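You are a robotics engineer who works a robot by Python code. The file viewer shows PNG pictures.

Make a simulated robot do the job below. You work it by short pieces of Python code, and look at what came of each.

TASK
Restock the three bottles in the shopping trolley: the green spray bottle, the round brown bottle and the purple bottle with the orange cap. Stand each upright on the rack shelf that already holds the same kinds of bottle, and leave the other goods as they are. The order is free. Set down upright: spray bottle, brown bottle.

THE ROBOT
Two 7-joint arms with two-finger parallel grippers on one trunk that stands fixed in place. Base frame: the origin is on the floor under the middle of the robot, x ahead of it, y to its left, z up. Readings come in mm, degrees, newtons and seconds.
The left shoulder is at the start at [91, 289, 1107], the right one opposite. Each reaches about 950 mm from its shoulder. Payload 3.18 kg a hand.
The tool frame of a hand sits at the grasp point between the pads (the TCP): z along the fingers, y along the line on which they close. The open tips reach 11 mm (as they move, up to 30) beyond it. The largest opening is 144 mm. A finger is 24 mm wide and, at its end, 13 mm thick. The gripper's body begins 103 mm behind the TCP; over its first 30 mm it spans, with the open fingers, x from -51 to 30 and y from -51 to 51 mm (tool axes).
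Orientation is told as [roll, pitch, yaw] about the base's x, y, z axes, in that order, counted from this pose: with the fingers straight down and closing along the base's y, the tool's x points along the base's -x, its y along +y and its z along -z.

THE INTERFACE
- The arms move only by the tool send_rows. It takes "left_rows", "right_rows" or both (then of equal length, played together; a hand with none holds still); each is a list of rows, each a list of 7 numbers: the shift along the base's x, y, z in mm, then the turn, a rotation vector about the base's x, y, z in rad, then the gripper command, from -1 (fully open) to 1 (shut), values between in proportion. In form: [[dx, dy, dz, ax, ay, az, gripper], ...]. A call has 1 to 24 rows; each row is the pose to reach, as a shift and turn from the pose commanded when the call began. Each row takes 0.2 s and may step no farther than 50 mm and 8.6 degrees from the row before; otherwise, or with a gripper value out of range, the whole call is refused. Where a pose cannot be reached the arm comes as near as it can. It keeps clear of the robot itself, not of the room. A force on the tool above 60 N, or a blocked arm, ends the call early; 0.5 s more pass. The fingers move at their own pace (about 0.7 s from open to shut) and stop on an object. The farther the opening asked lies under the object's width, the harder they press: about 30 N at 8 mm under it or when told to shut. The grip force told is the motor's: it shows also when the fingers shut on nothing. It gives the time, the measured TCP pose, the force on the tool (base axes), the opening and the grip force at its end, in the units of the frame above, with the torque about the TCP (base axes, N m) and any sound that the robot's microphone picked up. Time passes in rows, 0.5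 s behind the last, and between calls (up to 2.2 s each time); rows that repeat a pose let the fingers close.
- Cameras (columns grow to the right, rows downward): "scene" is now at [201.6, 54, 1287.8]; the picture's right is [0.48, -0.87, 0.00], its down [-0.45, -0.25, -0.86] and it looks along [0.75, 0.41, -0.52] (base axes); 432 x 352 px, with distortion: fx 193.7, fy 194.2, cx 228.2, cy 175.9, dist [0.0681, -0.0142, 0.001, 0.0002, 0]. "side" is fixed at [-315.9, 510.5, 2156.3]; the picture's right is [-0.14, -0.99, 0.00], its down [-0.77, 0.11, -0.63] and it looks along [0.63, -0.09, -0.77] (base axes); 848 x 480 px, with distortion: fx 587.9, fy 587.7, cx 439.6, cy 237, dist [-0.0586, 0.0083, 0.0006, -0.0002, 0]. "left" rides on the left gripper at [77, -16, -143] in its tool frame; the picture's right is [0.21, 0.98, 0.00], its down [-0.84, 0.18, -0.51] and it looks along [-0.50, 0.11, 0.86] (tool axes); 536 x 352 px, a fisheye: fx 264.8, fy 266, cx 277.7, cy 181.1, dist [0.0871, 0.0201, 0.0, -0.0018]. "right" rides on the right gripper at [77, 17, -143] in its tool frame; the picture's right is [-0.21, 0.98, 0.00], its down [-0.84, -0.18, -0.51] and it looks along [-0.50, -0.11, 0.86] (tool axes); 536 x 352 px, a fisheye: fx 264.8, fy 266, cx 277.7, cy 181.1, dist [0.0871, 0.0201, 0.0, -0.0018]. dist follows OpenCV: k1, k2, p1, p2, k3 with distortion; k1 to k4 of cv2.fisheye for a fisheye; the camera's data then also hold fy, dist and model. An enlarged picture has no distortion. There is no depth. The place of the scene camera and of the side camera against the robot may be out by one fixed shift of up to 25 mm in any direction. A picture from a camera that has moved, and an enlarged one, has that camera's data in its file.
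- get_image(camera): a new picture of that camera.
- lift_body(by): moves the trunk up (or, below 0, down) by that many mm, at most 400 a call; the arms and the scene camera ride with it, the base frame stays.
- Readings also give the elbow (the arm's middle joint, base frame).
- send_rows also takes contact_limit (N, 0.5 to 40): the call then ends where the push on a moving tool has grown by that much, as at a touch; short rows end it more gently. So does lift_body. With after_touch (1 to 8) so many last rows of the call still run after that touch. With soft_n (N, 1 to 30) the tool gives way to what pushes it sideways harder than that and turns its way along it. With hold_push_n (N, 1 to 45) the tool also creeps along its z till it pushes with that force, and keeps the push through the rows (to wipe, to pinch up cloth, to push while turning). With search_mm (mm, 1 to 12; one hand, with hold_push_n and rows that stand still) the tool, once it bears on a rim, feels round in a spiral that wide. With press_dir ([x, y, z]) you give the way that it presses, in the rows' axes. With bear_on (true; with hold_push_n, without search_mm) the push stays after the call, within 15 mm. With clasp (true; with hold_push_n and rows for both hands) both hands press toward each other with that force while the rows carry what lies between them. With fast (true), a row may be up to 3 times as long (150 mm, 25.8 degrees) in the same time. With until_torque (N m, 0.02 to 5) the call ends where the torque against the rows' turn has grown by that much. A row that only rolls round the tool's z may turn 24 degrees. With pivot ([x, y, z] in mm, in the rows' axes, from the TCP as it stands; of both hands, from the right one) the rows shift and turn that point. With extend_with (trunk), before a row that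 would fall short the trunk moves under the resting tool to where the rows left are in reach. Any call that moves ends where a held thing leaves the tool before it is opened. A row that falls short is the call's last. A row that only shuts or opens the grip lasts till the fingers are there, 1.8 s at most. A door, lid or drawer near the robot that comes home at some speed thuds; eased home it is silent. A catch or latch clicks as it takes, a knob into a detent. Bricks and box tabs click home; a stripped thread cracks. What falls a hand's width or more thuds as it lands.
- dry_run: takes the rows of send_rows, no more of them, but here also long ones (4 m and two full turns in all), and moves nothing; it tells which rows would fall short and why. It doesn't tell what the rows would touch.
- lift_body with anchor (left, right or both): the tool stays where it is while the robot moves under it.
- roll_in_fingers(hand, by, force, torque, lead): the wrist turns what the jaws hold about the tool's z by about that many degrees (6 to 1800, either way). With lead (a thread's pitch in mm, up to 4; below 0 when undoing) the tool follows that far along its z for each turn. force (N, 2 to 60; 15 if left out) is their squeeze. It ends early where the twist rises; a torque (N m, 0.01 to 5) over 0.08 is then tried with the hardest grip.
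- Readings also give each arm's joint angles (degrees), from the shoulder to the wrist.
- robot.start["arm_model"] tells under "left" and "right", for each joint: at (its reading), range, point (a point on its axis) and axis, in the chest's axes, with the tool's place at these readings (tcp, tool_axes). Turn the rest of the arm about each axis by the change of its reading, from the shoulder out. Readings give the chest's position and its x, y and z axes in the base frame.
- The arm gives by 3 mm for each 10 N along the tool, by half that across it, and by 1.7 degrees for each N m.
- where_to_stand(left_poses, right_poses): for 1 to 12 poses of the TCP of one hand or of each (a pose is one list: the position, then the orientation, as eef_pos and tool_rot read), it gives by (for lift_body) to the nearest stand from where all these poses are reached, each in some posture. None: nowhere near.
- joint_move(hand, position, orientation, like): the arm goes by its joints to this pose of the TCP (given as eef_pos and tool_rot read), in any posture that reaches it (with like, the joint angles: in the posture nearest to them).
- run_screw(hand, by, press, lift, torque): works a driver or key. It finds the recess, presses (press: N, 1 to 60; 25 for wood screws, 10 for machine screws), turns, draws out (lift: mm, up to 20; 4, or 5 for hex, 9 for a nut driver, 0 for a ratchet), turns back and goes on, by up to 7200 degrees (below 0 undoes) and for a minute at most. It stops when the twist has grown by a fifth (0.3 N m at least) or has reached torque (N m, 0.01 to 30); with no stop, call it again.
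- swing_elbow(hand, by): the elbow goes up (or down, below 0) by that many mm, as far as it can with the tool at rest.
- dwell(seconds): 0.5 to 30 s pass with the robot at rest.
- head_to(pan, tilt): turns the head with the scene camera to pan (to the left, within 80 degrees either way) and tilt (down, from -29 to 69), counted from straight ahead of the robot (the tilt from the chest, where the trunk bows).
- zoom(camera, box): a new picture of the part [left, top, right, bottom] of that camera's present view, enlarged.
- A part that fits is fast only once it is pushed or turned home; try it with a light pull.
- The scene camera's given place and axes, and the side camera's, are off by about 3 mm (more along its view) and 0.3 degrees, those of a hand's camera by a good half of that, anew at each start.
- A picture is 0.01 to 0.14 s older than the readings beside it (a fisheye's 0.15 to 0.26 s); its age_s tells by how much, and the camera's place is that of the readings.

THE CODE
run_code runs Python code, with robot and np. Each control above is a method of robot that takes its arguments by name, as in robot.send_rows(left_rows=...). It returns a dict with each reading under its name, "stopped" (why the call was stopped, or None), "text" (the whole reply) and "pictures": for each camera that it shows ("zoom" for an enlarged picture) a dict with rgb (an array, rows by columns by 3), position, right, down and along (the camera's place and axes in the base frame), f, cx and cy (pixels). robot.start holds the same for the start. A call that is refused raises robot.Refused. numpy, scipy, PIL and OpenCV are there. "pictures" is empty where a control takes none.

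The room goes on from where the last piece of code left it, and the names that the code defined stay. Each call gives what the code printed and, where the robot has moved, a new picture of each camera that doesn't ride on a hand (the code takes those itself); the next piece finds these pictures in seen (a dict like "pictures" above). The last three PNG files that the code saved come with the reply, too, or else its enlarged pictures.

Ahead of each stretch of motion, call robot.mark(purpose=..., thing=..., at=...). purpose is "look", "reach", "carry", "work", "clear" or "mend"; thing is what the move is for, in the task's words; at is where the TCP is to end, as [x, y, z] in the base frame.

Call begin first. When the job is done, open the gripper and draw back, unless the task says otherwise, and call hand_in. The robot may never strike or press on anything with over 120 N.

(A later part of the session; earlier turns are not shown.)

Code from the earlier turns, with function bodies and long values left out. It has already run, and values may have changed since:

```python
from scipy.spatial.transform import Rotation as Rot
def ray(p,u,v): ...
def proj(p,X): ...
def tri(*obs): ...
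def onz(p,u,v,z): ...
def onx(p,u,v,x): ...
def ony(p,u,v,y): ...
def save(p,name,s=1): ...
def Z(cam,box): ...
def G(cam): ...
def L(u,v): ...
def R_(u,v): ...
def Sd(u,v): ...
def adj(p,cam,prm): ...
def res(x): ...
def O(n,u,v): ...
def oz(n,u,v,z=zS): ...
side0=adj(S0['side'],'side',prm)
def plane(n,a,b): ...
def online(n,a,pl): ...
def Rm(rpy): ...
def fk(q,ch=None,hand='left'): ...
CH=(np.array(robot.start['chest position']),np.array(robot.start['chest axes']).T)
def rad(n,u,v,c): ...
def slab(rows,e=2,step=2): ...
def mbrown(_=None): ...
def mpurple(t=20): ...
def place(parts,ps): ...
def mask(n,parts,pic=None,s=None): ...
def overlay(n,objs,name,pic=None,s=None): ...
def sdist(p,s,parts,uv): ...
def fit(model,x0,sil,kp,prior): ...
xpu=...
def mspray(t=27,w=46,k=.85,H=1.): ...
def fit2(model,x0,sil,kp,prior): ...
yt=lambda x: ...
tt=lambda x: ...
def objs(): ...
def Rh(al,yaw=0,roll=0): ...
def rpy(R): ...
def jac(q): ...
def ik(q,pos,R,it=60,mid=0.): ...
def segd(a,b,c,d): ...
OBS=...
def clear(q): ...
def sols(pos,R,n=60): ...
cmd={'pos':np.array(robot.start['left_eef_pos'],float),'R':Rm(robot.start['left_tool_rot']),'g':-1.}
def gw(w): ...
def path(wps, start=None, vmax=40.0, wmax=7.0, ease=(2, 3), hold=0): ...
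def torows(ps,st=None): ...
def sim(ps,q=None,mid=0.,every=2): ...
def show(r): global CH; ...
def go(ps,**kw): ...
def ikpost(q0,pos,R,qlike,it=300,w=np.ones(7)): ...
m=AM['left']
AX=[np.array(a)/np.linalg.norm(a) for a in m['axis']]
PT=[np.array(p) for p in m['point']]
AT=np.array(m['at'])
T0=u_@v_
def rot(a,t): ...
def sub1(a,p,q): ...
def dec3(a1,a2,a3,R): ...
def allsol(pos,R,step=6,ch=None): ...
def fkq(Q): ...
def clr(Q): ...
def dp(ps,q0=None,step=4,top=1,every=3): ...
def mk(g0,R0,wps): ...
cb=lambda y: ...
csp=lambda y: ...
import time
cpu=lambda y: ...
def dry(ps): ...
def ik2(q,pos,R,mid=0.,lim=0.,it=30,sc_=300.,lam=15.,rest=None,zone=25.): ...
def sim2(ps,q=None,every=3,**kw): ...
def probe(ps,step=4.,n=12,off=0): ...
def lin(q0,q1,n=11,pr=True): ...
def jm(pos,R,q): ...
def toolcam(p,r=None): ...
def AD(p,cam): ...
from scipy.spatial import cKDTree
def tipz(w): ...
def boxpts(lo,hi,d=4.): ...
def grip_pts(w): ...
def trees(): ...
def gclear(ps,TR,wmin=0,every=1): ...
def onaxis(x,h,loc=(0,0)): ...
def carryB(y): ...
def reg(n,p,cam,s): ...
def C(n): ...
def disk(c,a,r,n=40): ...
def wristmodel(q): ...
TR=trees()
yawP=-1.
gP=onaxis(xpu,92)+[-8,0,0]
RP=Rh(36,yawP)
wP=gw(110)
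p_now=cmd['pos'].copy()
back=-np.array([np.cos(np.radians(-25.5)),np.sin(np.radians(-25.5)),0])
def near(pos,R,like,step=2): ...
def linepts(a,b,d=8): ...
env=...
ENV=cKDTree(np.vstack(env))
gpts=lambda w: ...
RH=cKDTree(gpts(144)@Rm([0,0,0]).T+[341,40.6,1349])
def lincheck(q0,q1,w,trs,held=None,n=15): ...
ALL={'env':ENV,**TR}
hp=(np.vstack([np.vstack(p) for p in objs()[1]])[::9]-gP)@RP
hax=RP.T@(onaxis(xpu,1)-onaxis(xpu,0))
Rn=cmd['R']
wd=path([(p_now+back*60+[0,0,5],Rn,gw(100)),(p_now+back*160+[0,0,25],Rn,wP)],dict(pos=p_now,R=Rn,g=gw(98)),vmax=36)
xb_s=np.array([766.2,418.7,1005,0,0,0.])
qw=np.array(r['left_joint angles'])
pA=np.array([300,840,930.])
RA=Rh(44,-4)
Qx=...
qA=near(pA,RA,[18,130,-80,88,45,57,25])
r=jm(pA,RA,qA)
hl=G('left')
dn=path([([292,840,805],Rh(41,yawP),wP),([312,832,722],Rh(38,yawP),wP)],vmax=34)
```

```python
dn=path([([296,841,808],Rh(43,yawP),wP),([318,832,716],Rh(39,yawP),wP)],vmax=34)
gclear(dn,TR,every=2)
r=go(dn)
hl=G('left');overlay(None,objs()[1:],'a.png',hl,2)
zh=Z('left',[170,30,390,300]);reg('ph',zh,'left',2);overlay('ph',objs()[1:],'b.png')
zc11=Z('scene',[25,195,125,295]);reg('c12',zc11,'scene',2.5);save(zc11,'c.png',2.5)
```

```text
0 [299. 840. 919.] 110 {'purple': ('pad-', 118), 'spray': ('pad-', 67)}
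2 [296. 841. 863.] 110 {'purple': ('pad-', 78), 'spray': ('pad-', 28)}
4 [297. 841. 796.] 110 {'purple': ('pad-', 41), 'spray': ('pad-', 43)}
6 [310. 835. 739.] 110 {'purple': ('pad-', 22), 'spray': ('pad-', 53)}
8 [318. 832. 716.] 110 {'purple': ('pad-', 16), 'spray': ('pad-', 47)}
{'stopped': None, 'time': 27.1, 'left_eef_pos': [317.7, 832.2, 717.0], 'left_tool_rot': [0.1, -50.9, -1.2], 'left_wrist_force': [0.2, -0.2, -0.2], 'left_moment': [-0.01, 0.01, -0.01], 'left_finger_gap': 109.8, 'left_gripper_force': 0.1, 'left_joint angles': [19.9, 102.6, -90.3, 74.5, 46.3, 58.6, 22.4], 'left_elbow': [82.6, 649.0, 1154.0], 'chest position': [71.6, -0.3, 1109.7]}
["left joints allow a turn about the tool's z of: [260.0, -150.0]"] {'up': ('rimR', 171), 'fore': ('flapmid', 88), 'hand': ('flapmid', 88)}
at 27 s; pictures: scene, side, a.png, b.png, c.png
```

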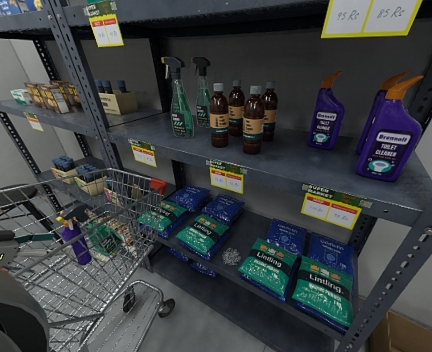

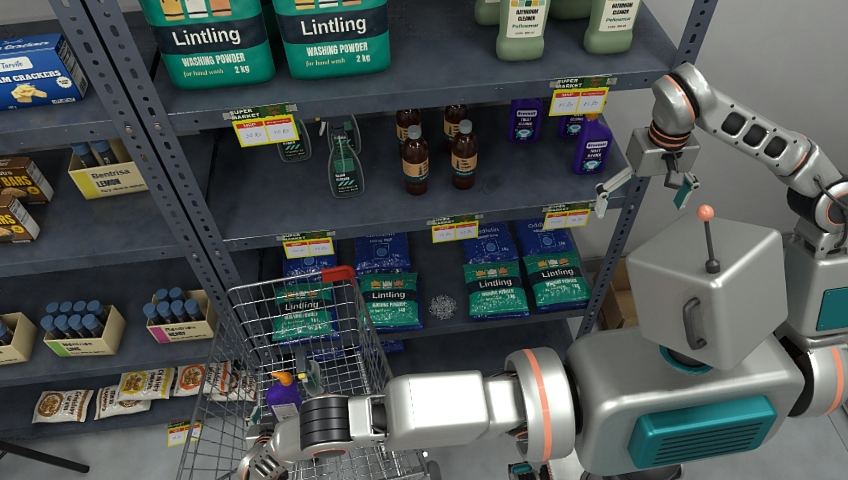

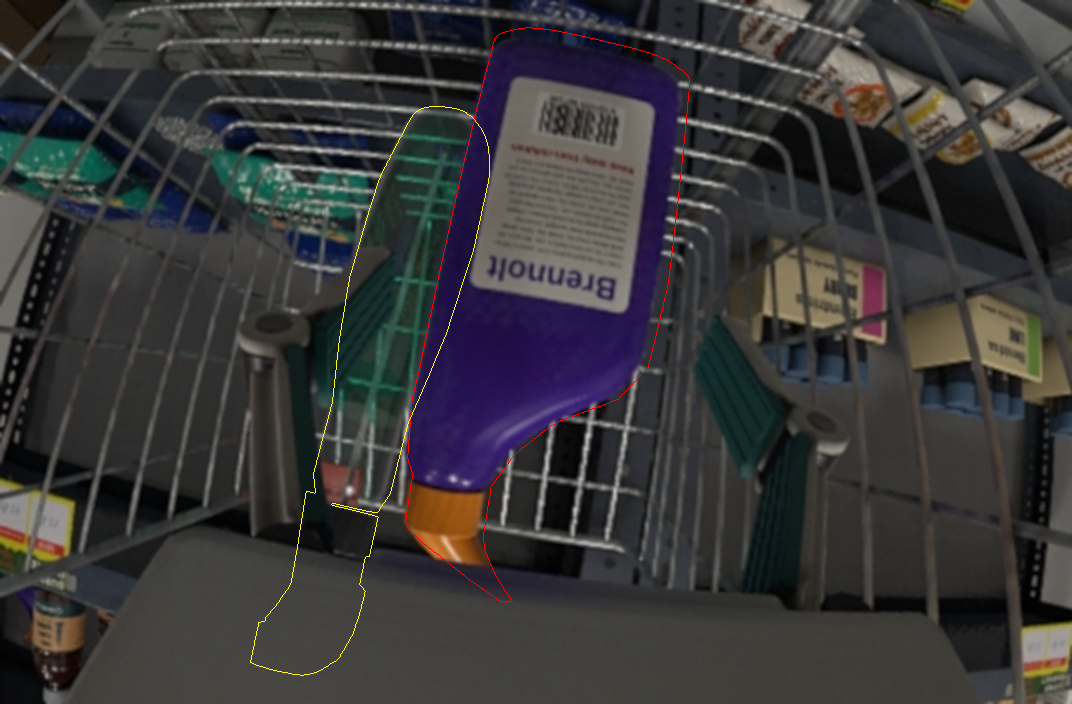

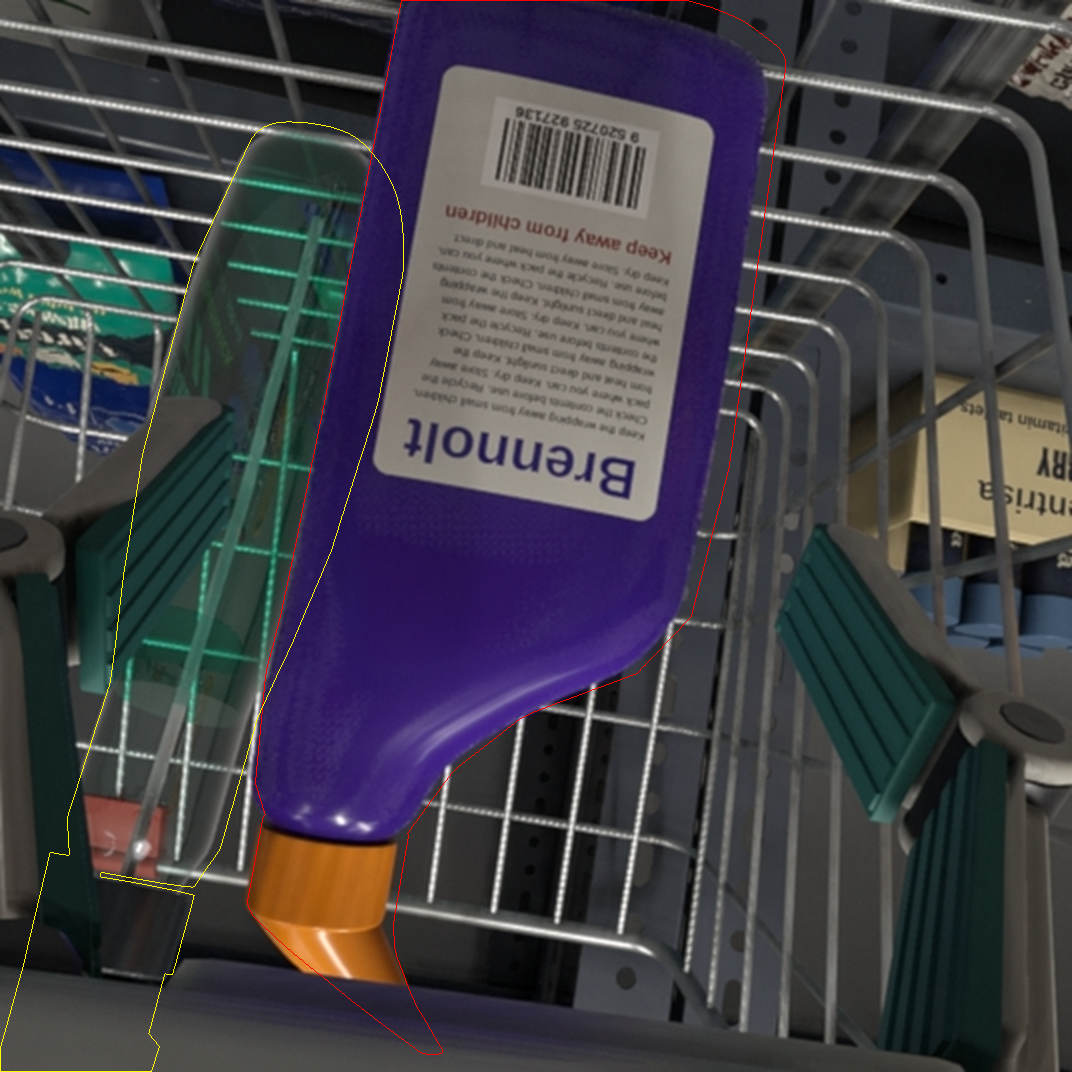

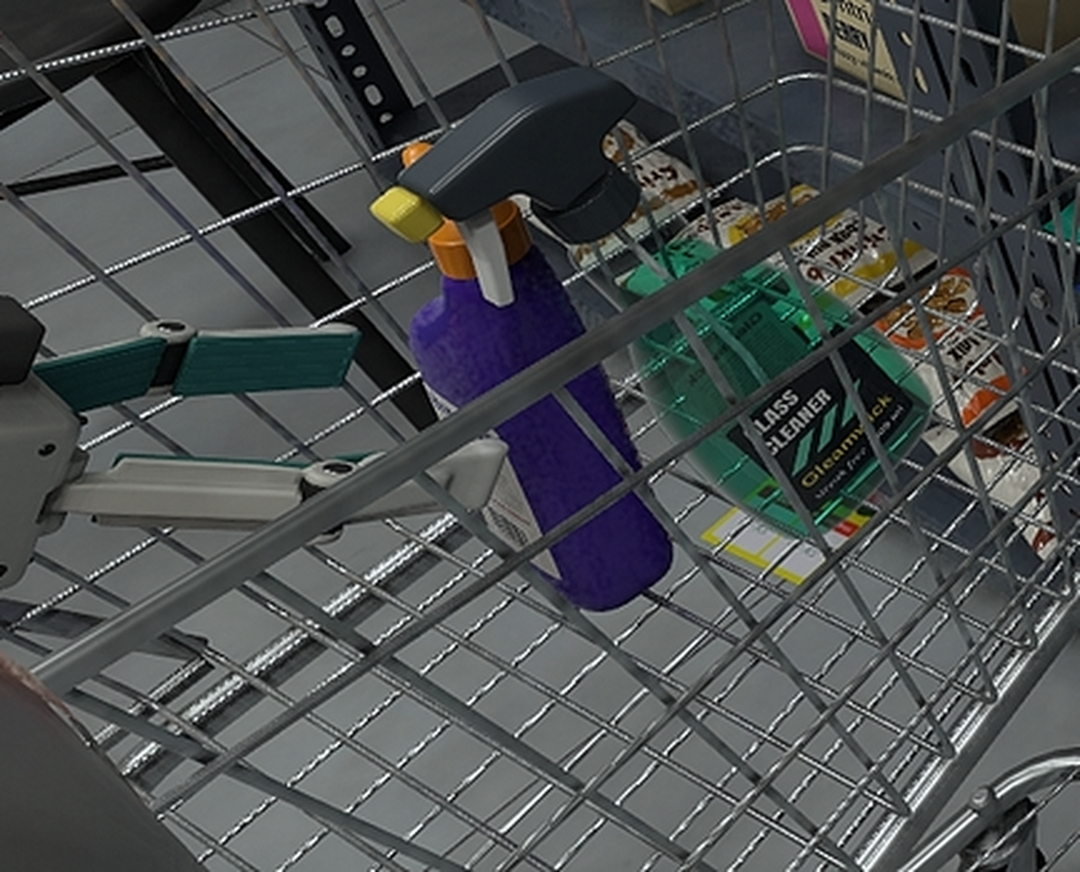

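```python
Lc=[tri(O('ph',*a),O('s7',*b)) for a,b in [((444,63),(565,587)),((718,121),(378,613)),((653,525),(328,487)),((370,472),(514,460))]];print(Lc)
a_=Lc[1][0]+Lc[2][0]-Lc[0][0]-Lc[3][0];u_=Lc[2][0]+Lc[3][0]-Lc[0][0]-Lc[1][0];print('yaw',np.degrees(np.arctan2(-a_[0],a_[1])),'tilt',np.degrees(np.arctan2(u_[0],u_[2])),np.mean([l[0] for l in Lc],0))
gP=onaxis(xpu,92)+[-8,-1,0]
fin=path([(gP,RP,wP)],vmax=20,ease=(1,2))
stP=dict(pos=gP,R=RP,g=1)
lift0=[(gP+[-9,5,22],RP,1),([312,848,770],Rh(37,yawP),1),([318,848,880],Rh(36,-3),1)]
import re
def dryq(ps):
    k=int(np.ceil(len(ps)/24));sub=ps[::-1][::k][::-1]
    t=robot.dry_run(left_rows=torows(sub))['text']
    mm=re.search(r'\(row (\d+): ([^;]*); short by ([^;)]*)',t)
    return 'OK' if 'every row' in t else (sub[int(mm.group(1))-1][0].round().tolist(),mm.group(2)[:30],mm.group(3)) if mm else t
for z in (1060,1120):
  for ym in (0,-15,-30,-45):
    ps=path(lift0+[([430,760,1030],Rh(33,ym/2),1),([570,520,z],Rh(32,ym),1),([610,260,1120],Rh(32,ym),1),([770,105,1112],Rh(32,min(-5,ym/2)),1)],stP)
    print(z,ym,len(ps),dryq(fin+ps))
```

```text
[(array([334.4, 799.7, 611.2]), [0.1, 0.1]), (array([334.3, 860.4, 610.6]), [2.6, 2.6]), (array([342.9, 859.8, 696.5]), [1.4, 1.4]), (array([343.6, 800.5, 696.5]), [0.3, 0.3])]
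yaw 0.38196620472900444 tilt 5.935826860333847 [338.8 830.1 653.7]
1060 0 33 ([744.0, 121.0, 1115.0], 'joint 2 at its end (1 is at th', '24.0 mm and 1.0 degrees')
1060 -15 33 ([770.0, 105.0, 1112.0], 'joint 2 at its end (1 is at th', '33.0 mm and 1.0 degrees')
1060 -30 33 ([632.0, 218.0, 1120.0], 'joint 2 at its end (1 is at th', '37.0 mm and 1.0 degrees')
1060 -45 33 ([688.0, 161.0, 1118.0], 'joint 2, 7 at its end (1 is at', '20.0 mm and 2.0 degrees')
1120 0 34 ([584.0, 438.0, 1120.0], 'joint 2, 7 at its end (1 is at', '79.0 mm and 1.0 degrees')
1120 -15 34 ([592.0, 361.0, 1120.0], 'joint 2 at its end (1 is at th', '19.0 mm and 0.0 degrees')
1120 -30 34 ([635.0, 214.0, 1119.0], 'joint 2 at its end (1 is at th', '45.0 mm and 1.0 degrees')
1120 -45 34 ([689.0, 159.0, 1116.0], 'joint 2, 7 at its end (1 is at', '23.0 mm and 3.0 degrees')
at 27 s; pictures: scene, side
```

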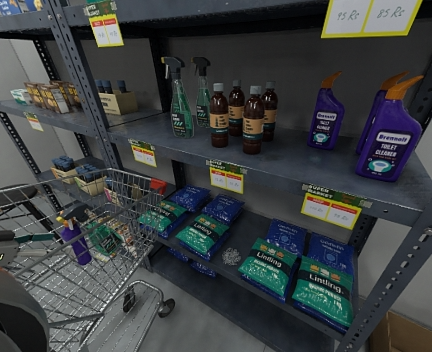

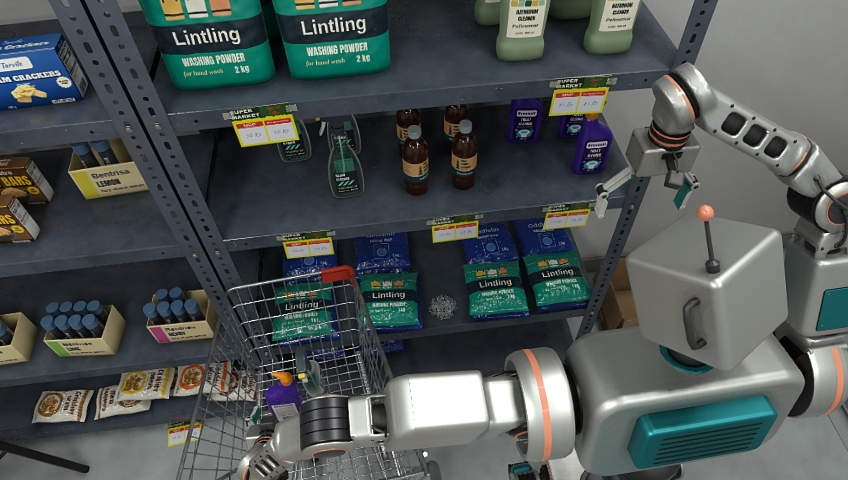

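```python
def fkT(Q):
    cp,ca=CH;n=len(Q);R=np.tile(np.eye(3),(n,1,1));t=np.zeros((n,3))
    for i in range(7):
        Ri=Rot.from_rotvec(AX[i]*np.radians(Q[:,i]-AT[i])[:,None]).as_matrix()
        t=t+np.einsum('nij,nj->ni',R,PT[i]-Ri@PT[i]);R=R@Ri
    return cp+(R@np.array(m['tcp'])+t)@ca.T,ca@R@T0
hp_s=hp[::12];g_s=gpts(88)[::10];body_s=np.vstack([hp_s,g_s]);print(len(body_s))
def quick(q0,q1,body,ax,trs):
    s=np.linspace(0,1,13)[:,None];t,T=fkT(q0+(q1-q0)*s);X=(np.einsum('nij,kj->nki',T,body)+t[:,None]).reshape(-1,3)
    c=[tr.query(X,distance_upper_bound=120)[0].min() for tr in trs];c=[min(x,120) for x in c]
    d=t[-1]-t[0];u=np.clip((t-t[0])@d/(d@d),0,1)[:,None];dev=np.linalg.norm(t-t[0]-u*d,axis=1).max()
    return c,np.degrees(np.arccos(np.clip((T@ax)[:,2].min(),-1,1))),dev,min(t[0,2],t[-1,2])-t[:,2].min(),np.linalg.norm(np.diff(t,axis=0),axis=1).sum()
qg=sim2(fin,every=0,lim=.05)[-1]
starts=[]
for pos,yl in (([400,760,1060],-10),([440,680,1090],-5),([440,680,1090],-20),([480,600,1100],-10),([480,600,1100],-25),([520,540,1110],-15),([520,540,1110],-30),([430,620,1060],-25)):
    l2=path(lift0+[(pos,Rh(32,yl),1)],stP);starts.append((pos,yl,sim2(l2,qg,every=0,lim=.1)[-1]))
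ends=[]
for x in (520,560,590):
  for y in (250,350,450):
    for z in (1125,1170):
      for ye in (-10,-25,-40):
        for q in allsol(np.array([x,y,z],float),Rh(32,ye),12):
            if q[5]<-15 and 30<q[1]<88 and 30<q[0]<125 and q[3]<138: ends.append(([x,y,z],ye,q))
print(len(ends));res_=[];t0=time.time()
for ps_,yl,q0 in starts:
    for pe,ye,q1 in ends:
        c,tilt,dev,sink,ln=quick(q0,q1,body_s,hax,[ENV])
        if c[0]>35 and sink<45:
            tot=np.linalg.norm(np.array(ps_)-[318,848,900])+ln+np.linalg.norm(np.array(pe)-[620,150,1120])
            res_.append((tot+6*tilt-1.5*min(c[0],70),ps_,yl,q0.round().tolist(),pe,ye,q1.round().tolist(),int(c[0]),int(tilt),int(dev),int(sink)))
res_.sort(key=lambda a:a[0]);print(time.time()-t0,len(res_))
for a in res_[:14]: print(int(a[0]),*a[1:])
```

```text
161
230
12.240745544433594 307
922 [520, 540, 1110] -15 [29.0, 147.0, -41.0, 120.0, 28.0, 28.0, 80.0] [560, 350, 1125] -10 [78.0, 75.0, -31.0, 137.0, 98.0, -96.0, 76.0] 47 15 61 7
923 [520, 540, 1110] -15 [29.0, 147.0, -41.0, 120.0, 28.0, 28.0, 80.0] [560, 350, 1125] -25 [58.0, 78.0, -12.0, 131.0, 107.0, -82.0, 48.0] 36 13 74 0
923 [480, 600, 1100] -10 [34.0, 147.0, -51.0, 119.0, 25.0, 31.0, 78.0] [560, 350, 1125] -10 [78.0, 75.0, -31.0, 137.0, 98.0, -96.0, 76.0] 42 14 82 9
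924 [520, 540, 1110] -15 [29.0, 147.0, -41.0, 120.0, 28.0, 28.0, 80.0] [520, 350, 1170] -25 [67.0, 81.0, -11.0, 132.0, 118.0, -88.0, 52.0] 70 15 79 0
929 [520, 540, 1110] -15 [29.0, 147.0, -41.0, 120.0, 28.0, 28.0, 80.0] [520, 350, 1125] -25 [37.0, 79.0, 13.0, 136.0, 111.0, -84.0, 50.0] 37 11 85 0
930 [520, 540, 1110] -15 [29.0, 147.0, -41.0, 120.0, 28.0, 28.0, 80.0] [560, 450, 1170] -10 [52.0, 81.0, 2.0, 125.0, 109.0, -93.0, 55.0] 67 14 83 0
932 [480, 600, 1100] -10 [34.0, 147.0, -51.0, 119.0, 25.0, 31.0, 78.0] [560, 450, 1170] -10 [52.0, 81.0, 2.0, 125.0, 109.0, -93.0, 55.0] 61 14 91 0
934 [520, 540, 1110] -15 [29.0, 147.0, -41.0, 120.0, 28.0, 28.0, 80.0] [590, 450, 1125] -10 [44.0, 78.0, 3.0, 124.0, 100.0, -87.0, 52.0] 41 13 69 0
936 [480, 600, 1100] -10 [34.0, 147.0, -51.0, 119.0, 25.0, 31.0, 78.0] [520, 350, 1170] -25 [67.0, 81.0, -11.0, 132.0, 118.0, -88.0, 52.0] 60 15 98 0
944 [430, 620, 1060] -25 [22.0, 147.0, -64.0, 110.0, 27.0, 64.0, 42.0] [560, 350, 1125] -10 [78.0, 75.0, -31.0, 137.0, 98.0, -96.0, 76.0] 43 12 125 43
946 [520, 540, 1110] -15 [29.0, 147.0, -41.0, 120.0, 28.0, 28.0, 80.0] [520, 350, 1170] -25 [62.0, 70.0, -1.0, 132.0, 120.0, -103.0, 59.0] 59 15 86 0
946 [520, 540, 1110] -15 [29.0, 147.0, -41.0, 120.0, 28.0, 28.0, 80.0] [560, 450, 1170] -10 [55.0, 71.0, 6.0, 125.0, 111.0, -108.0, 60.0] 63 15 87 0
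947 [520, 540, 1110] -15 [29.0, 147.0, -41.0, 120.0, 28.0, 28.0, 80.0] [520, 350, 1170] -40 [56.0, 81.0, -2.0, 124.0, 130.0, -84.0, 28.0] 66 14 94 0
949 [520, 540, 1110] -15 [29.0, 147.0, -41.0, 120.0, 28.0, 28.0, 80.0] [590, 450, 1125] -10 [47.0, 68.0, 6.0, 124.0, 102.0, -101.0, 55.0] 39 14 73 0
at 27 s; pictures: none, as the robot has not moved
```

```python
RP=Rh(36,-.3);gP=np.array([355.5,830.2,669.])
fin=path([(gP,RP,gw(106))],vmax=20,ease=(1,2));gclear(fin[-3:],TR)
r=go(fin+[(gP,RP,gw(95)),(gP,RP,gw(85)),(gP,RP,gw(72))])
hl=G('left');overlay(None,objs()[1:],'a.png',hl,2)
zc11=Z('scene',[25,195,125,295]);reg('c13',zc11,'scene',2.5);overlay('c13',objs()[1:],'c.png')
```

```text
0 [345. 831. 682.] 107 {'purple': ('pad+', 8), 'spray': ('pad-', 17)}
1 [352. 830. 673.] 106 {'purple': ('pad+', 7), 'spray': ('pad-', 11)}
2 [356. 830. 669.] 106 {'purple': ('pad+', 7), 'spray': ('pad-', 7)}
{'stopped': None, 'time': 30.0, 'left_eef_pos': [354.8, 830.5, 670.7], 'left_tool_rot': [0.2, -54.2, -0.7], 'left_wrist_force': [-0.3, 0.3, -0.4], 'left_moment': [-0.01, -0.05, 0.0], 'left_finger_gap': 88.5, 'left_gripper_force': 29.6, 'left_joint angles': [21.2, 93.5, -88.2, 66.7, 48.3, 57.3, 21.3], 'left_elbow': [94.0, 653.5, 1097.9], 'chest position': [71.6, -0.3, 1109.7]}
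["left joints allow a turn about the tool's z of: [190.0, -150.0]"] {'up': ('rimR', 143), 'fore': ('flapmid', 88), 'hand': ('flapmid', 89)}
at 30 s; pictures: scene, side, a.png, c.png
```

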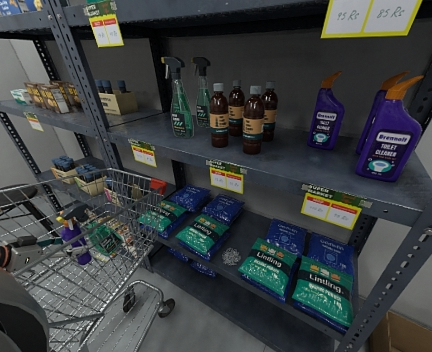

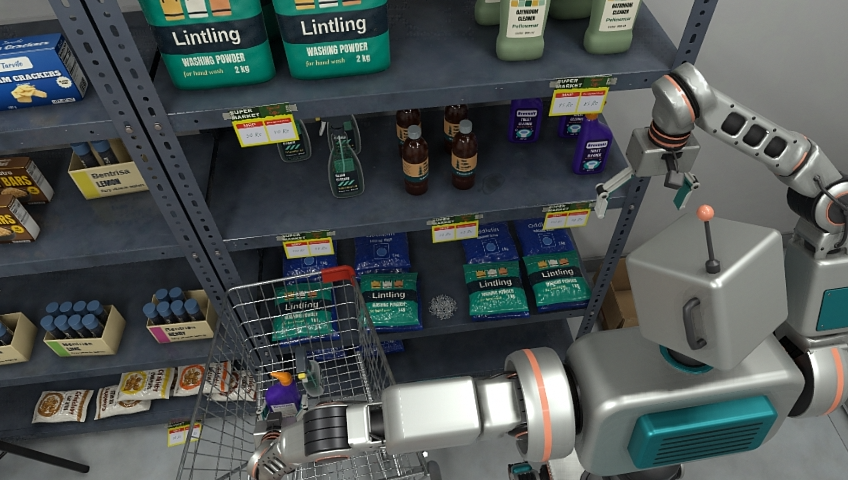

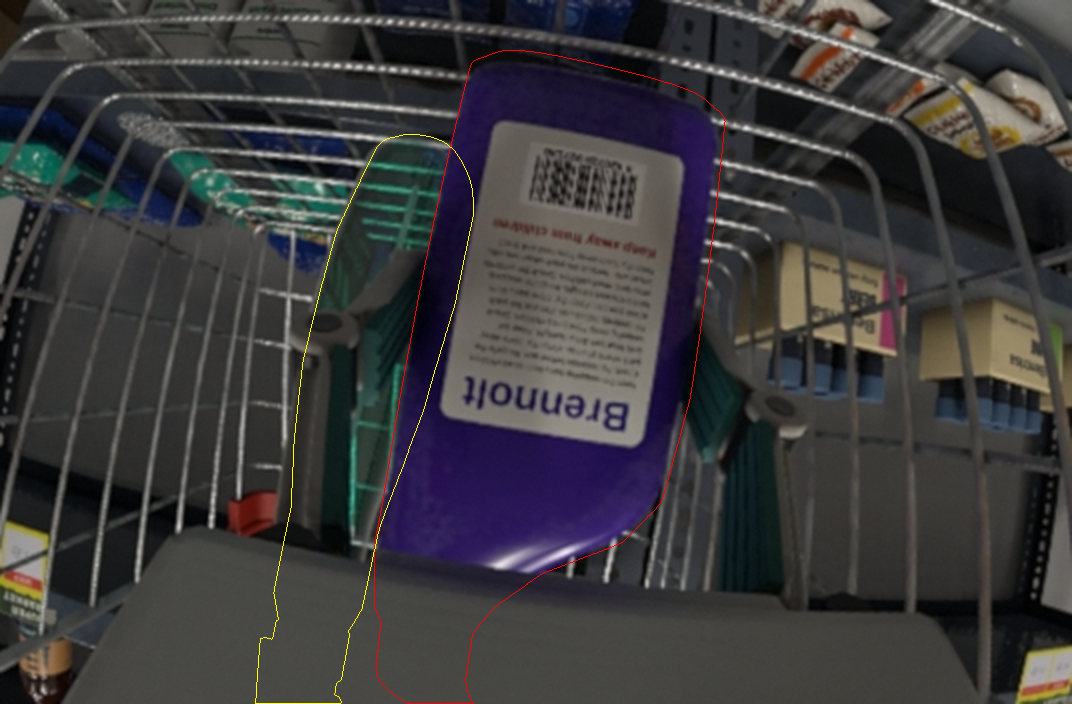

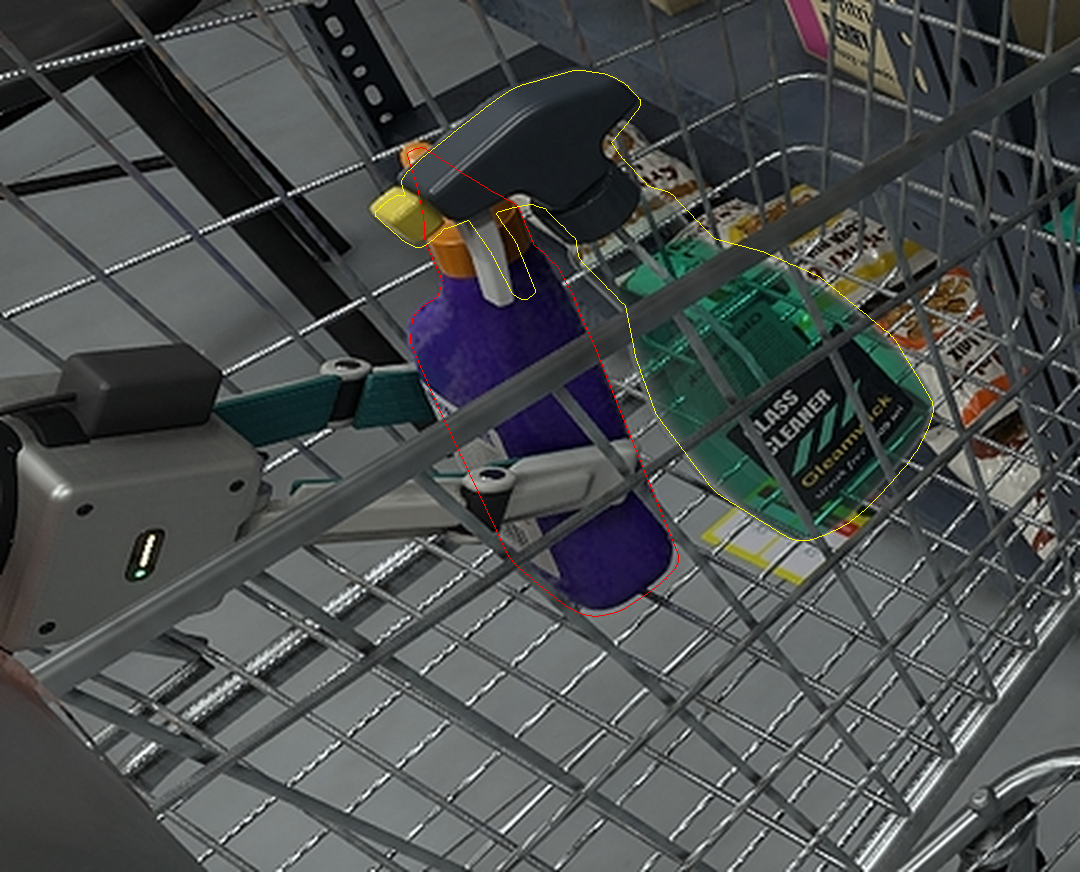

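```python
g_=gw(72)
hp=(np.vstack([np.vstack(p) for p in objs()[1]])[::9]-np.array(r['left_eef_pos']))@Rm(r['left_tool_rot']);hax=Rm(r['left_tool_rot']).T@(onaxis(xpu,1)-onaxis(xpu,0))
lf=path([(gP+[-9,5,24],RP,g_,.6),([316,848,770],Rh(37,-1),g_),([320,848,885],Rh(36,-3),g_),([375,780,1030],Rh(33,-8),g_),([500,570,1115],Rh(31.5,-14),g_)])
X=np.vstack([hp,gpts(88)])
print([(int(TR['spray'].query(X@R.T+p)[0].min()),int(ENV.query(X@R.T+p)[0].min())) for p,R,g in lf])
Qx=sim2(lf,every=0,lim=.05);print(clr(Qx)[0].round());t=robot.dry_run(left_rows=torows(lf))['text'];print(t)
if 'every row' in t:
    robot.mark(purpose='carry',thing='purple bottle with the orange cap',at=[770,100,1098])
    r=go(lf)
    hl=G('left');save(hl,'a.png',2)
    sc_now=G('scene');uv=proj(AD(sc_now,'scene'),cmd['pos'])[0];print(uv)
    zb1=Z('scene',[int(uv[0]-60),int(uv[1]-70),int(uv[0]+60),int(uv[1]+50)]);save(zb1,'b.png',2.5)
    uv=proj(side0,cmd['pos'])[0];zb2=Z('side',[int(uv[0]-70),int(uv[1]-65),int(uv[0]+70),int(uv[1]+45)]);save(zb2,'c.png',1.5)
```

```text
[(18, 22), (23, 23), (35, 40), (41, 62), (41, 44), (30, 37), (34, 58), (41, 64), (31, 90), (39, 112), (61, 137), (84, 169), (106, 162), (125, 151), (147, 144), (172, 144), (199, 147), (220, 137), (234, 128), (241, 123)]
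[ 98.  97.  94.  92.  98. 115. 140. 168. 198. 225. 231. 237. 240. 240.
 237. 234. 233. 234. 235. 235.]
every row is in reach
{'stopped': None, 'time': 34.5, 'left_eef_pos': [500.7, 569.6, 1114.7], 'left_tool_rot': [0.2, -58.5, -14.0], 'left_wrist_force': [0.0, 0.7, -5.0], 'left_moment': [0.0, 0.04, -0.01], 'left_finger_gap': 88.5, 'left_gripper_force': 29.4, 'left_joint angles': [35.6, 143.9, -45.0, 118.5, 14.0, 29.2, 89.6], 'left_elbow': [-4.9, 520.0, 1371.0], 'chest position': [71.5, -0.0, 1110.2]}
["left joints allow a turn about the tool's z of: [320.0, -90.0]"] {'up': ('handle', 228), 'fore': ('rimR', 343), 'hand': ('rimR', 285)}
[119.20675574 130.05024151]
at 34 s; pictures: scene, side, a.png, b.png, c.png
```

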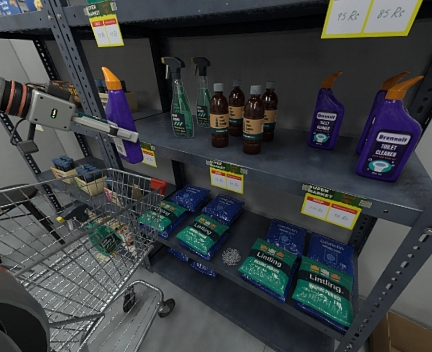

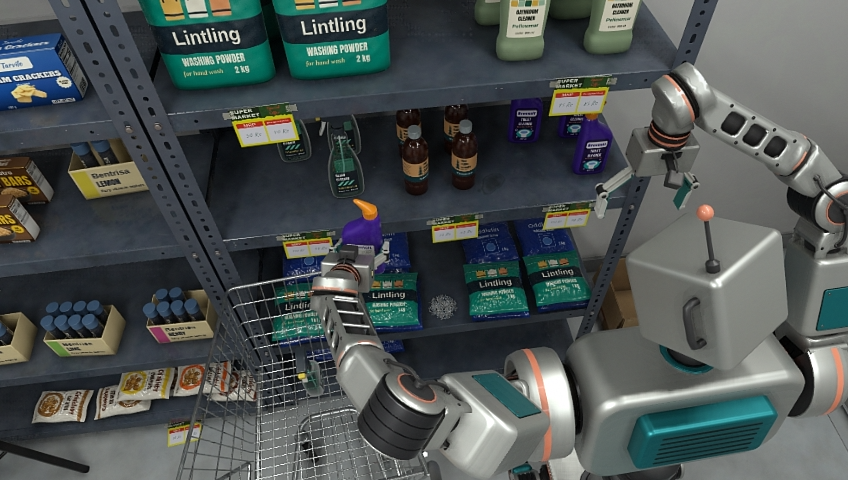

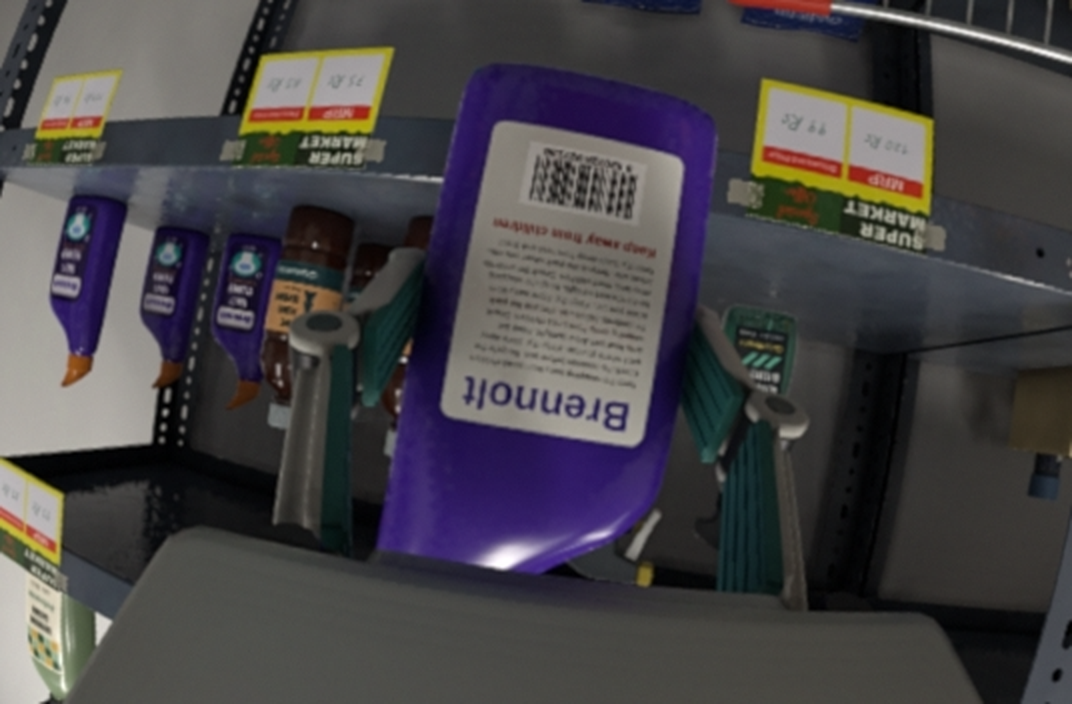

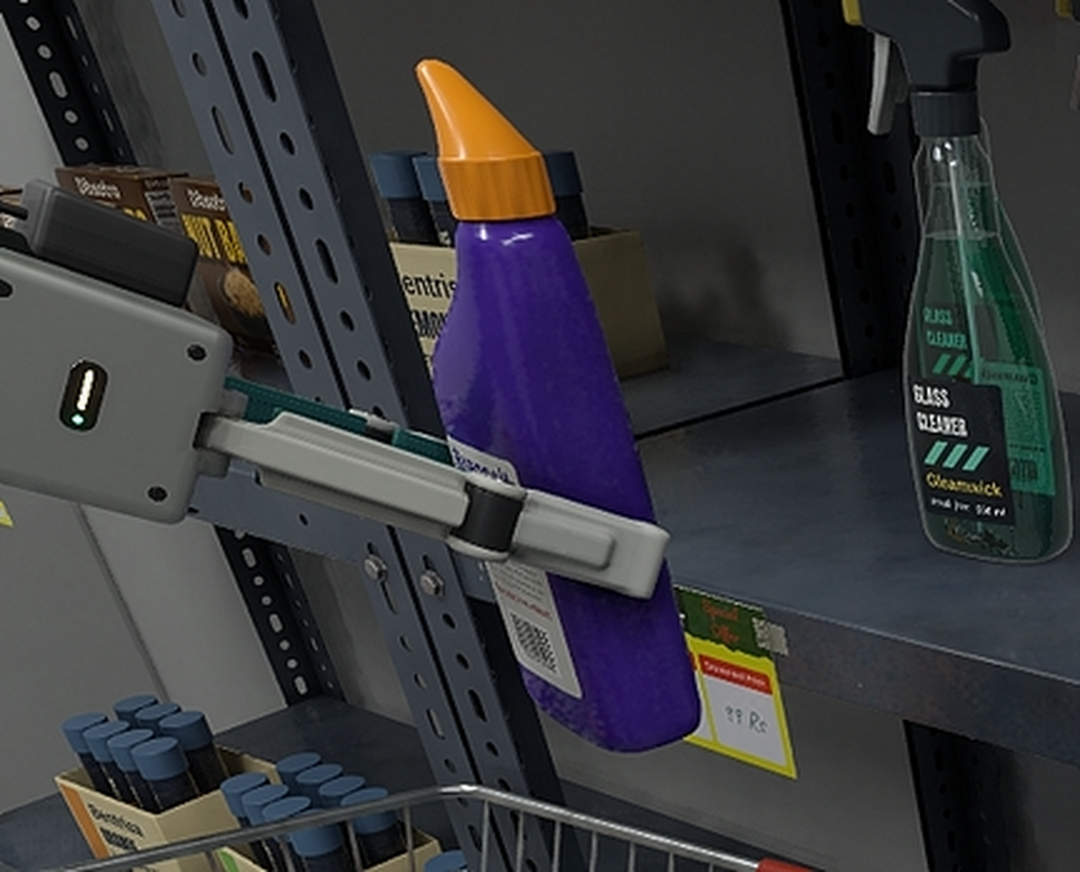

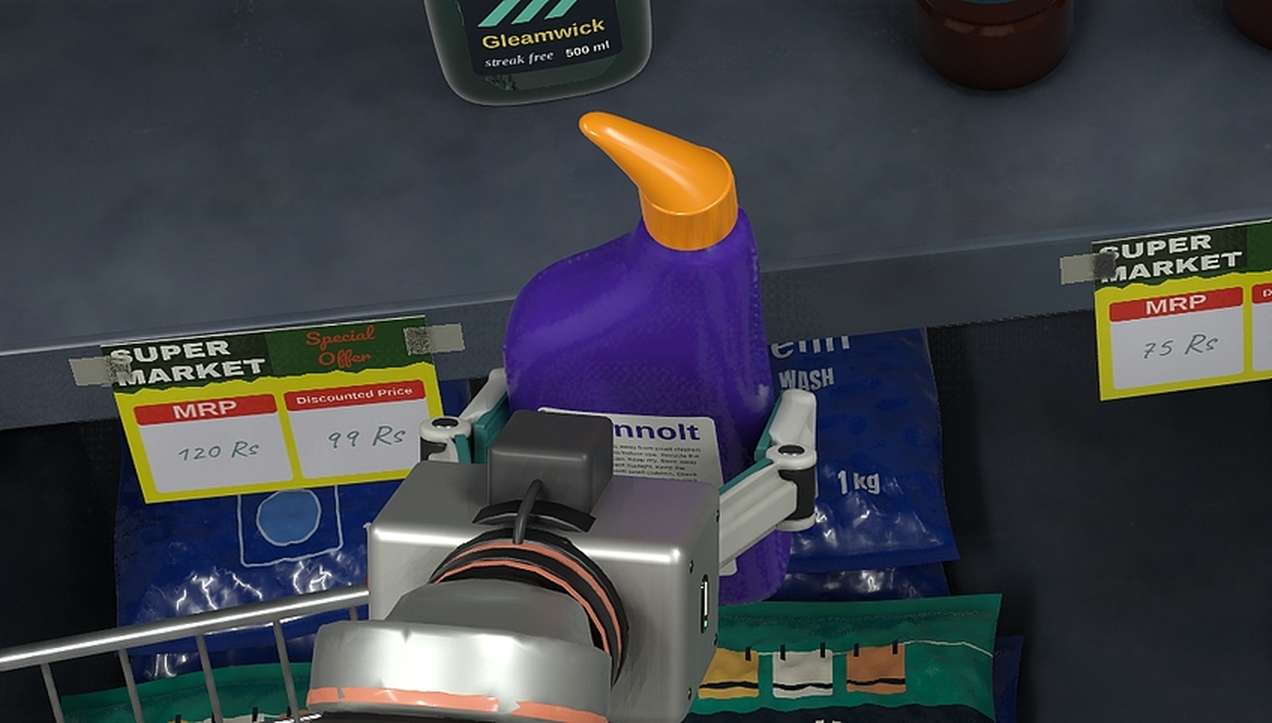

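```python
reg('b1',zb1,'scene',2.5);reg('b2',zb2,'side',1.5);reg('bh',hl,'left',2)
xh=fit(lambda a:mpurple(a[0]),np.array([508,568,1021,0,0,76.,21]),
 {'b1':[(442,160),(541,158),(433,385),(600,340),(650,500),(697,690),(620,751),(530,700),(490,590)],'b2':[(503,340),(535,278),(757,270),(790,560),(750,602),(738,195)],'bh':[(455,125),(425,270),(390,470),(716,150),(698,300),(660,490),(590,78)]},
 [((2,0,235),'b2',586,119),((2,0,235),'b1',428,63)],np.array([50,50,50,10,10,20,3]))
t_=np.array(r['left_eef_pos']);R_h=Rm(r['left_tool_rot'])
hp=(np.vstack([np.vstack(p) for p in place(mpurple(xh[6]),xh)])[::9]-t_)@R_h;hax=R_h.T@(onaxis(xh,1)-onaxis(xh,0));hbase=R_h.T@(xh[:3]-t_)
overlay('b1',[place(mpurple(xh[6]),xh)],'a.png')
body_s=np.vstack([hp[::10],gpts(88)[::8]]);q0=np.array(r['left_joint angles']);res_=[]
for x in (530,560,590):
  for y in (230,280,330,400):
    for z in (1125,1150,1175):
      for ye in (-10,-20,-30):
        for q in allsol(np.array([x,y,z],float),Rh(31.5,ye),10):
            if q[5]<-15 and 30<q[1]<88 and 30<q[0]<125 and q[3]<137:
                c,tilt,dev,sink,ln=quick(q0,q,body_s,hax,[ENV,RH])
                if c[0]>42 and c[1]>70 and sink<40: res_.append((ln+np.linalg.norm(np.array([x,y,z])-[620,150,1120])+5*tilt-1.5*min(c[0],70),[x,y,z],ye,q.round().tolist(),int(c[0]),int(c[1]),int(tilt),int(dev),int(sink),fk(q)[2][3].round().tolist()))
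res_.sort(key=lambda a:a[0])
for a in res_[:14]: print(int(a[0]),*a[1:])
```

```text
[ 5.0760e+02  5.6510e+02  1.0255e+03 -1.2000e+00  8.0000e-01  8.0300e+01
  2.0200e+01] [ 2.  2.  1.  8. -1. -1.  0. -1. -4. -4.  0.  7.  7. -4.  0.  1.  0. -2.
  4.  5.  7.  7. -1. -1. -0. -1. -0. -0.  0. -0.  0.  1. -1.]
517 [560, 400, 1125] -10 [50.0, 80.0, -4.0, 134.0, 99.0, -88.0, 64.0] 54 120 16 86 0 [156.0, 647.0, 1076.0]
520 [560, 400, 1150] -10 [67.0, 81.0, -17.0, 132.0, 103.0, -91.0, 64.0] 69 120 18 91 0 [164.0, 646.0, 1092.0]
521 [530, 400, 1150] -10 [47.0, 82.0, 6.0, 136.0, 107.0, -92.0, 66.0] 75 120 17 96 0 [142.0, 650.0, 1088.0]
523 [560, 400, 1150] -20 [50.0, 81.0, -0.0, 127.0, 110.0, -83.0, 47.0] 71 120 17 100 0 [150.0, 648.0, 1083.0]
526 [530, 330, 1150] -30 [64.0, 81.0, -14.0, 132.0, 115.0, -80.0, 45.0] 70 120 18 98 0 [161.0, 647.0, 1092.0]
527 [530, 330, 1125] -30 [48.0, 80.0, -1.0, 134.0, 111.0, -78.0, 44.0] 54 120 16 98 0 [152.0, 647.0, 1076.0]
527 [530, 330, 1150] -20 [80.0, 80.0, -28.0, 137.0, 108.0, -87.0, 64.0] 70 120 20 86 0 [174.0, 644.0, 1103.0]
531 [560, 400, 1125] -20 [34.0, 80.0, 12.0, 129.0, 107.0, -81.0, 46.0] 53 120 15 95 0 [141.0, 648.0, 1067.0]
533 [560, 400, 1150] -10 [60.0, 72.0, -5.0, 132.0, 105.0, -103.0, 67.0] 64 120 19 96 0 [197.0, 634.0, 1053.0]
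534 [530, 400, 1150] -10 [51.0, 74.0, 6.0, 136.0, 109.0, -105.0, 69.0] 72 120 18 101 0 [179.0, 639.0, 1050.0]
536 [560, 400, 1150] -20 [51.0, 73.0, 4.0, 127.0, 111.0, -95.0, 50.0] 69 120 18 104 0 [183.0, 637.0, 1044.0]
537 [560, 400, 1125] -10 [50.0, 71.0, 1.0, 134.0, 102.0, -100.0, 66.0] 49 120 17 92 0 [187.0, 634.0, 1035.0]
539 [560, 330, 1125] -20 [75.0, 78.0, -30.0, 135.0, 101.0, -83.0, 61.0] 44 120 19 83 0 [187.0, 641.0, 1089.0]
541 [530, 330, 1150] -20 [67.0, 71.0, -12.0, 137.0, 110.0, -99.0, 67.0] 62 120 20 96 0 [210.0, 631.0, 1063.0]
at 34 s; pictures: a.png
```

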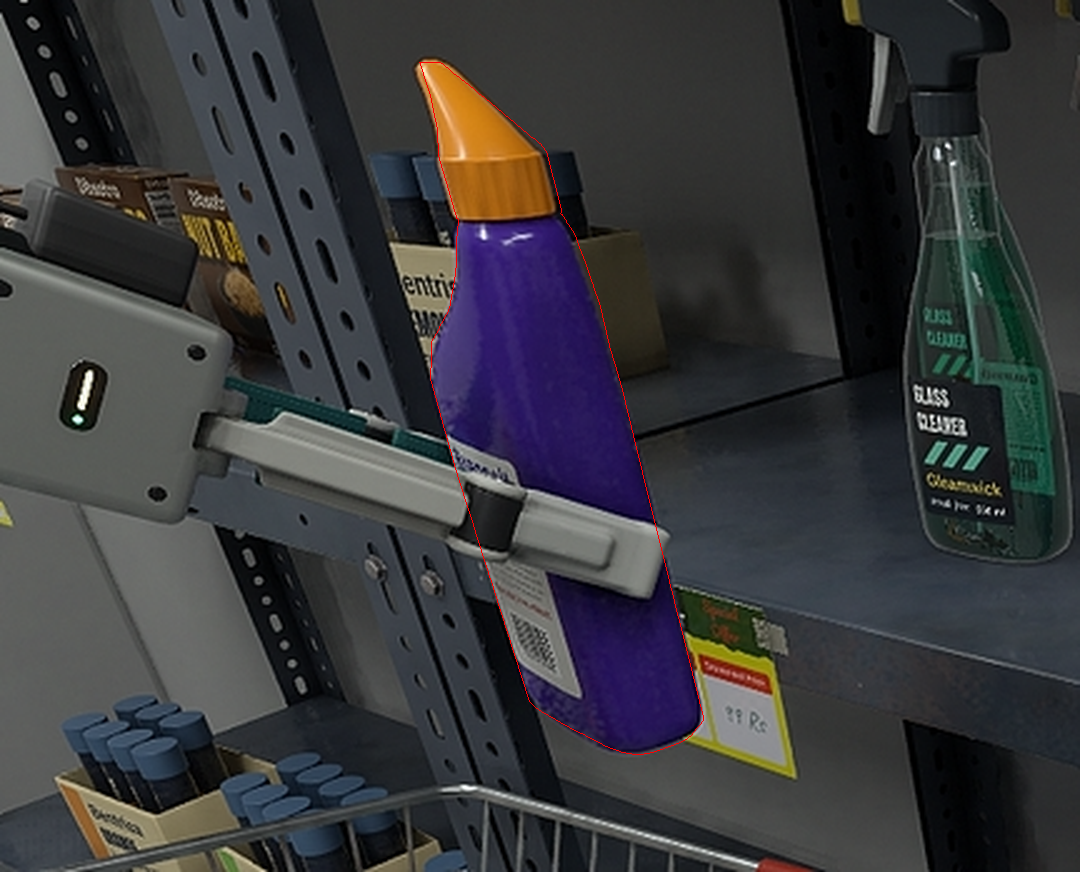

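```python
pE=np.array([555,350,1145.]);RE=Rh(31,-20)
qE=near(pE,RE,[75,80,-26,133,104,-84,58],1);print(qE.round(),lincheck(q0,qE,88,{'env':ENV,'rh':RH},(hp,hax)))
s=np.linspace(0,1,11)[:,None];print('links',clr(q0+(qE-q0)*s)[0].round());print(fkT(q0+(qE-q0)*s)[0].round().tolist())
ins=path([([605,190,1122],Rh(31,-17),g_),([690,115,1112],Rh(31,-8),g_),([768,100,1100],Rh(31,-5),g_)],dict(pos=pE,R=RE,g=g_))
Qx=sim2(ins,qE,every=2,lim=.03)
X=np.vstack([hp,gpts(88)]);print([(int(RH.query(X@R.T+p)[0].min()),int(ENV.query(X@R.T+p)[0].min())) for p,R,g in ins])
```

```text
[ 74.  80. -26. 133. 105. -83.  57.] ({'env': 58, 'rh': 238}, 'tilt', 19, 'dev', 88, 'sink', 0)
links [228. 219. 206. 195. 185. 176. 172. 171. 163. 158. 155.]
[[501.0, 569.0, 1114.0], [531.0, 567.0, 1131.0], [555.0, 565.0, 1144.0], [572.0, 560.0, 1153.0], [586.0, 550.0, 1156.0], [594.0, 532.0, 1155.0], [599.0, 506.0, 1151.0], [598.0, 472.0, 1147.0], [590.0, 432.0, 1144.0], [576.0, 391.0, 1143.0], [555.0, 350.0, 1145.0]]
0 [556, 337, 1143] [76, 78, -27, 134, 104, -86, 60] 0.0 el [186, 641, 1092] 153
2 [567, 275, 1134] [83, 64, -35, 136, 99, -98, 75] 0.0 el [265, 609, 1076] 156
4 [597, 204, 1124] [89, 50, -46, 133, 92, -109, 88] 0.0 el [343, 551, 1075] 173
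6 [644, 143, 1117] [93, 36, -55, 124, 84, -116, 98] 0.0 el [400, 482, 1080] 207
8 [711, 108, 1109] [94, 26, -59, 110, 74, -115, 97] 0.0 el [430, 423, 1077] 235
10 [758, 100, 1102] [93, 22, -60, 100, 68, -108, 91] 0.0 el [438, 399, 1074] 213
11 [768, 100, 1100] [93, 21, -60, 98, 67, -107, 89] 0.2 el [439, 395, 1074] 209
[(227, 87), (205, 82), (176, 72), (145, 59), (112, 44), (84, 28), (78, 21), (102, 21), (137, 44), (164, 69), (183, 69), (192, 66)]
at 34 s; pictures: none, as the robot has not moved
```

```python
r=jm(pE,RE,qE)
hl=G('left');save(hl,'a.png',2)
ins=path([([605,190,1122],Rh(31,-17),g_),([690,115,1112],Rh(31,-8),g_),([768,100,1102],Rh(31,-5),g_)])
print(robot.dry_run(left_rows=torows(ins))['text'])
sc_now=G('scene');uv=proj(AD(sc_now,'scene'),cmd['pos'])[0];print(uv)
zb1=Z('scene',[int(uv[0]-70),int(uv[1]-85),int(uv[0]+70),int(uv[1]+55)]);save(zb1,'b.png',2.5)
uv=proj(side0,cmd['pos'])[0];zb2=Z('side',[int(uv[0]-70),int(uv[1]-65),int(uv[0]+70),int(uv[1]+45)]);save(zb2,'c.png',1.5)
```

```text
Traceback (most recent call last):
  File "code50", line 2, in <module>
    r=jm(pE,RE,qE)
  File "code26", line 6, in jm
    r=robot.joint_move(hand='left',position=[float(x) for x in pos],orientation=[float(x) for x in rpy(R)],like=[float(x) for x in q]);last['r']=r
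Refused: it found no way there; nothing moved
at 34 s; pictures: scene, side
```

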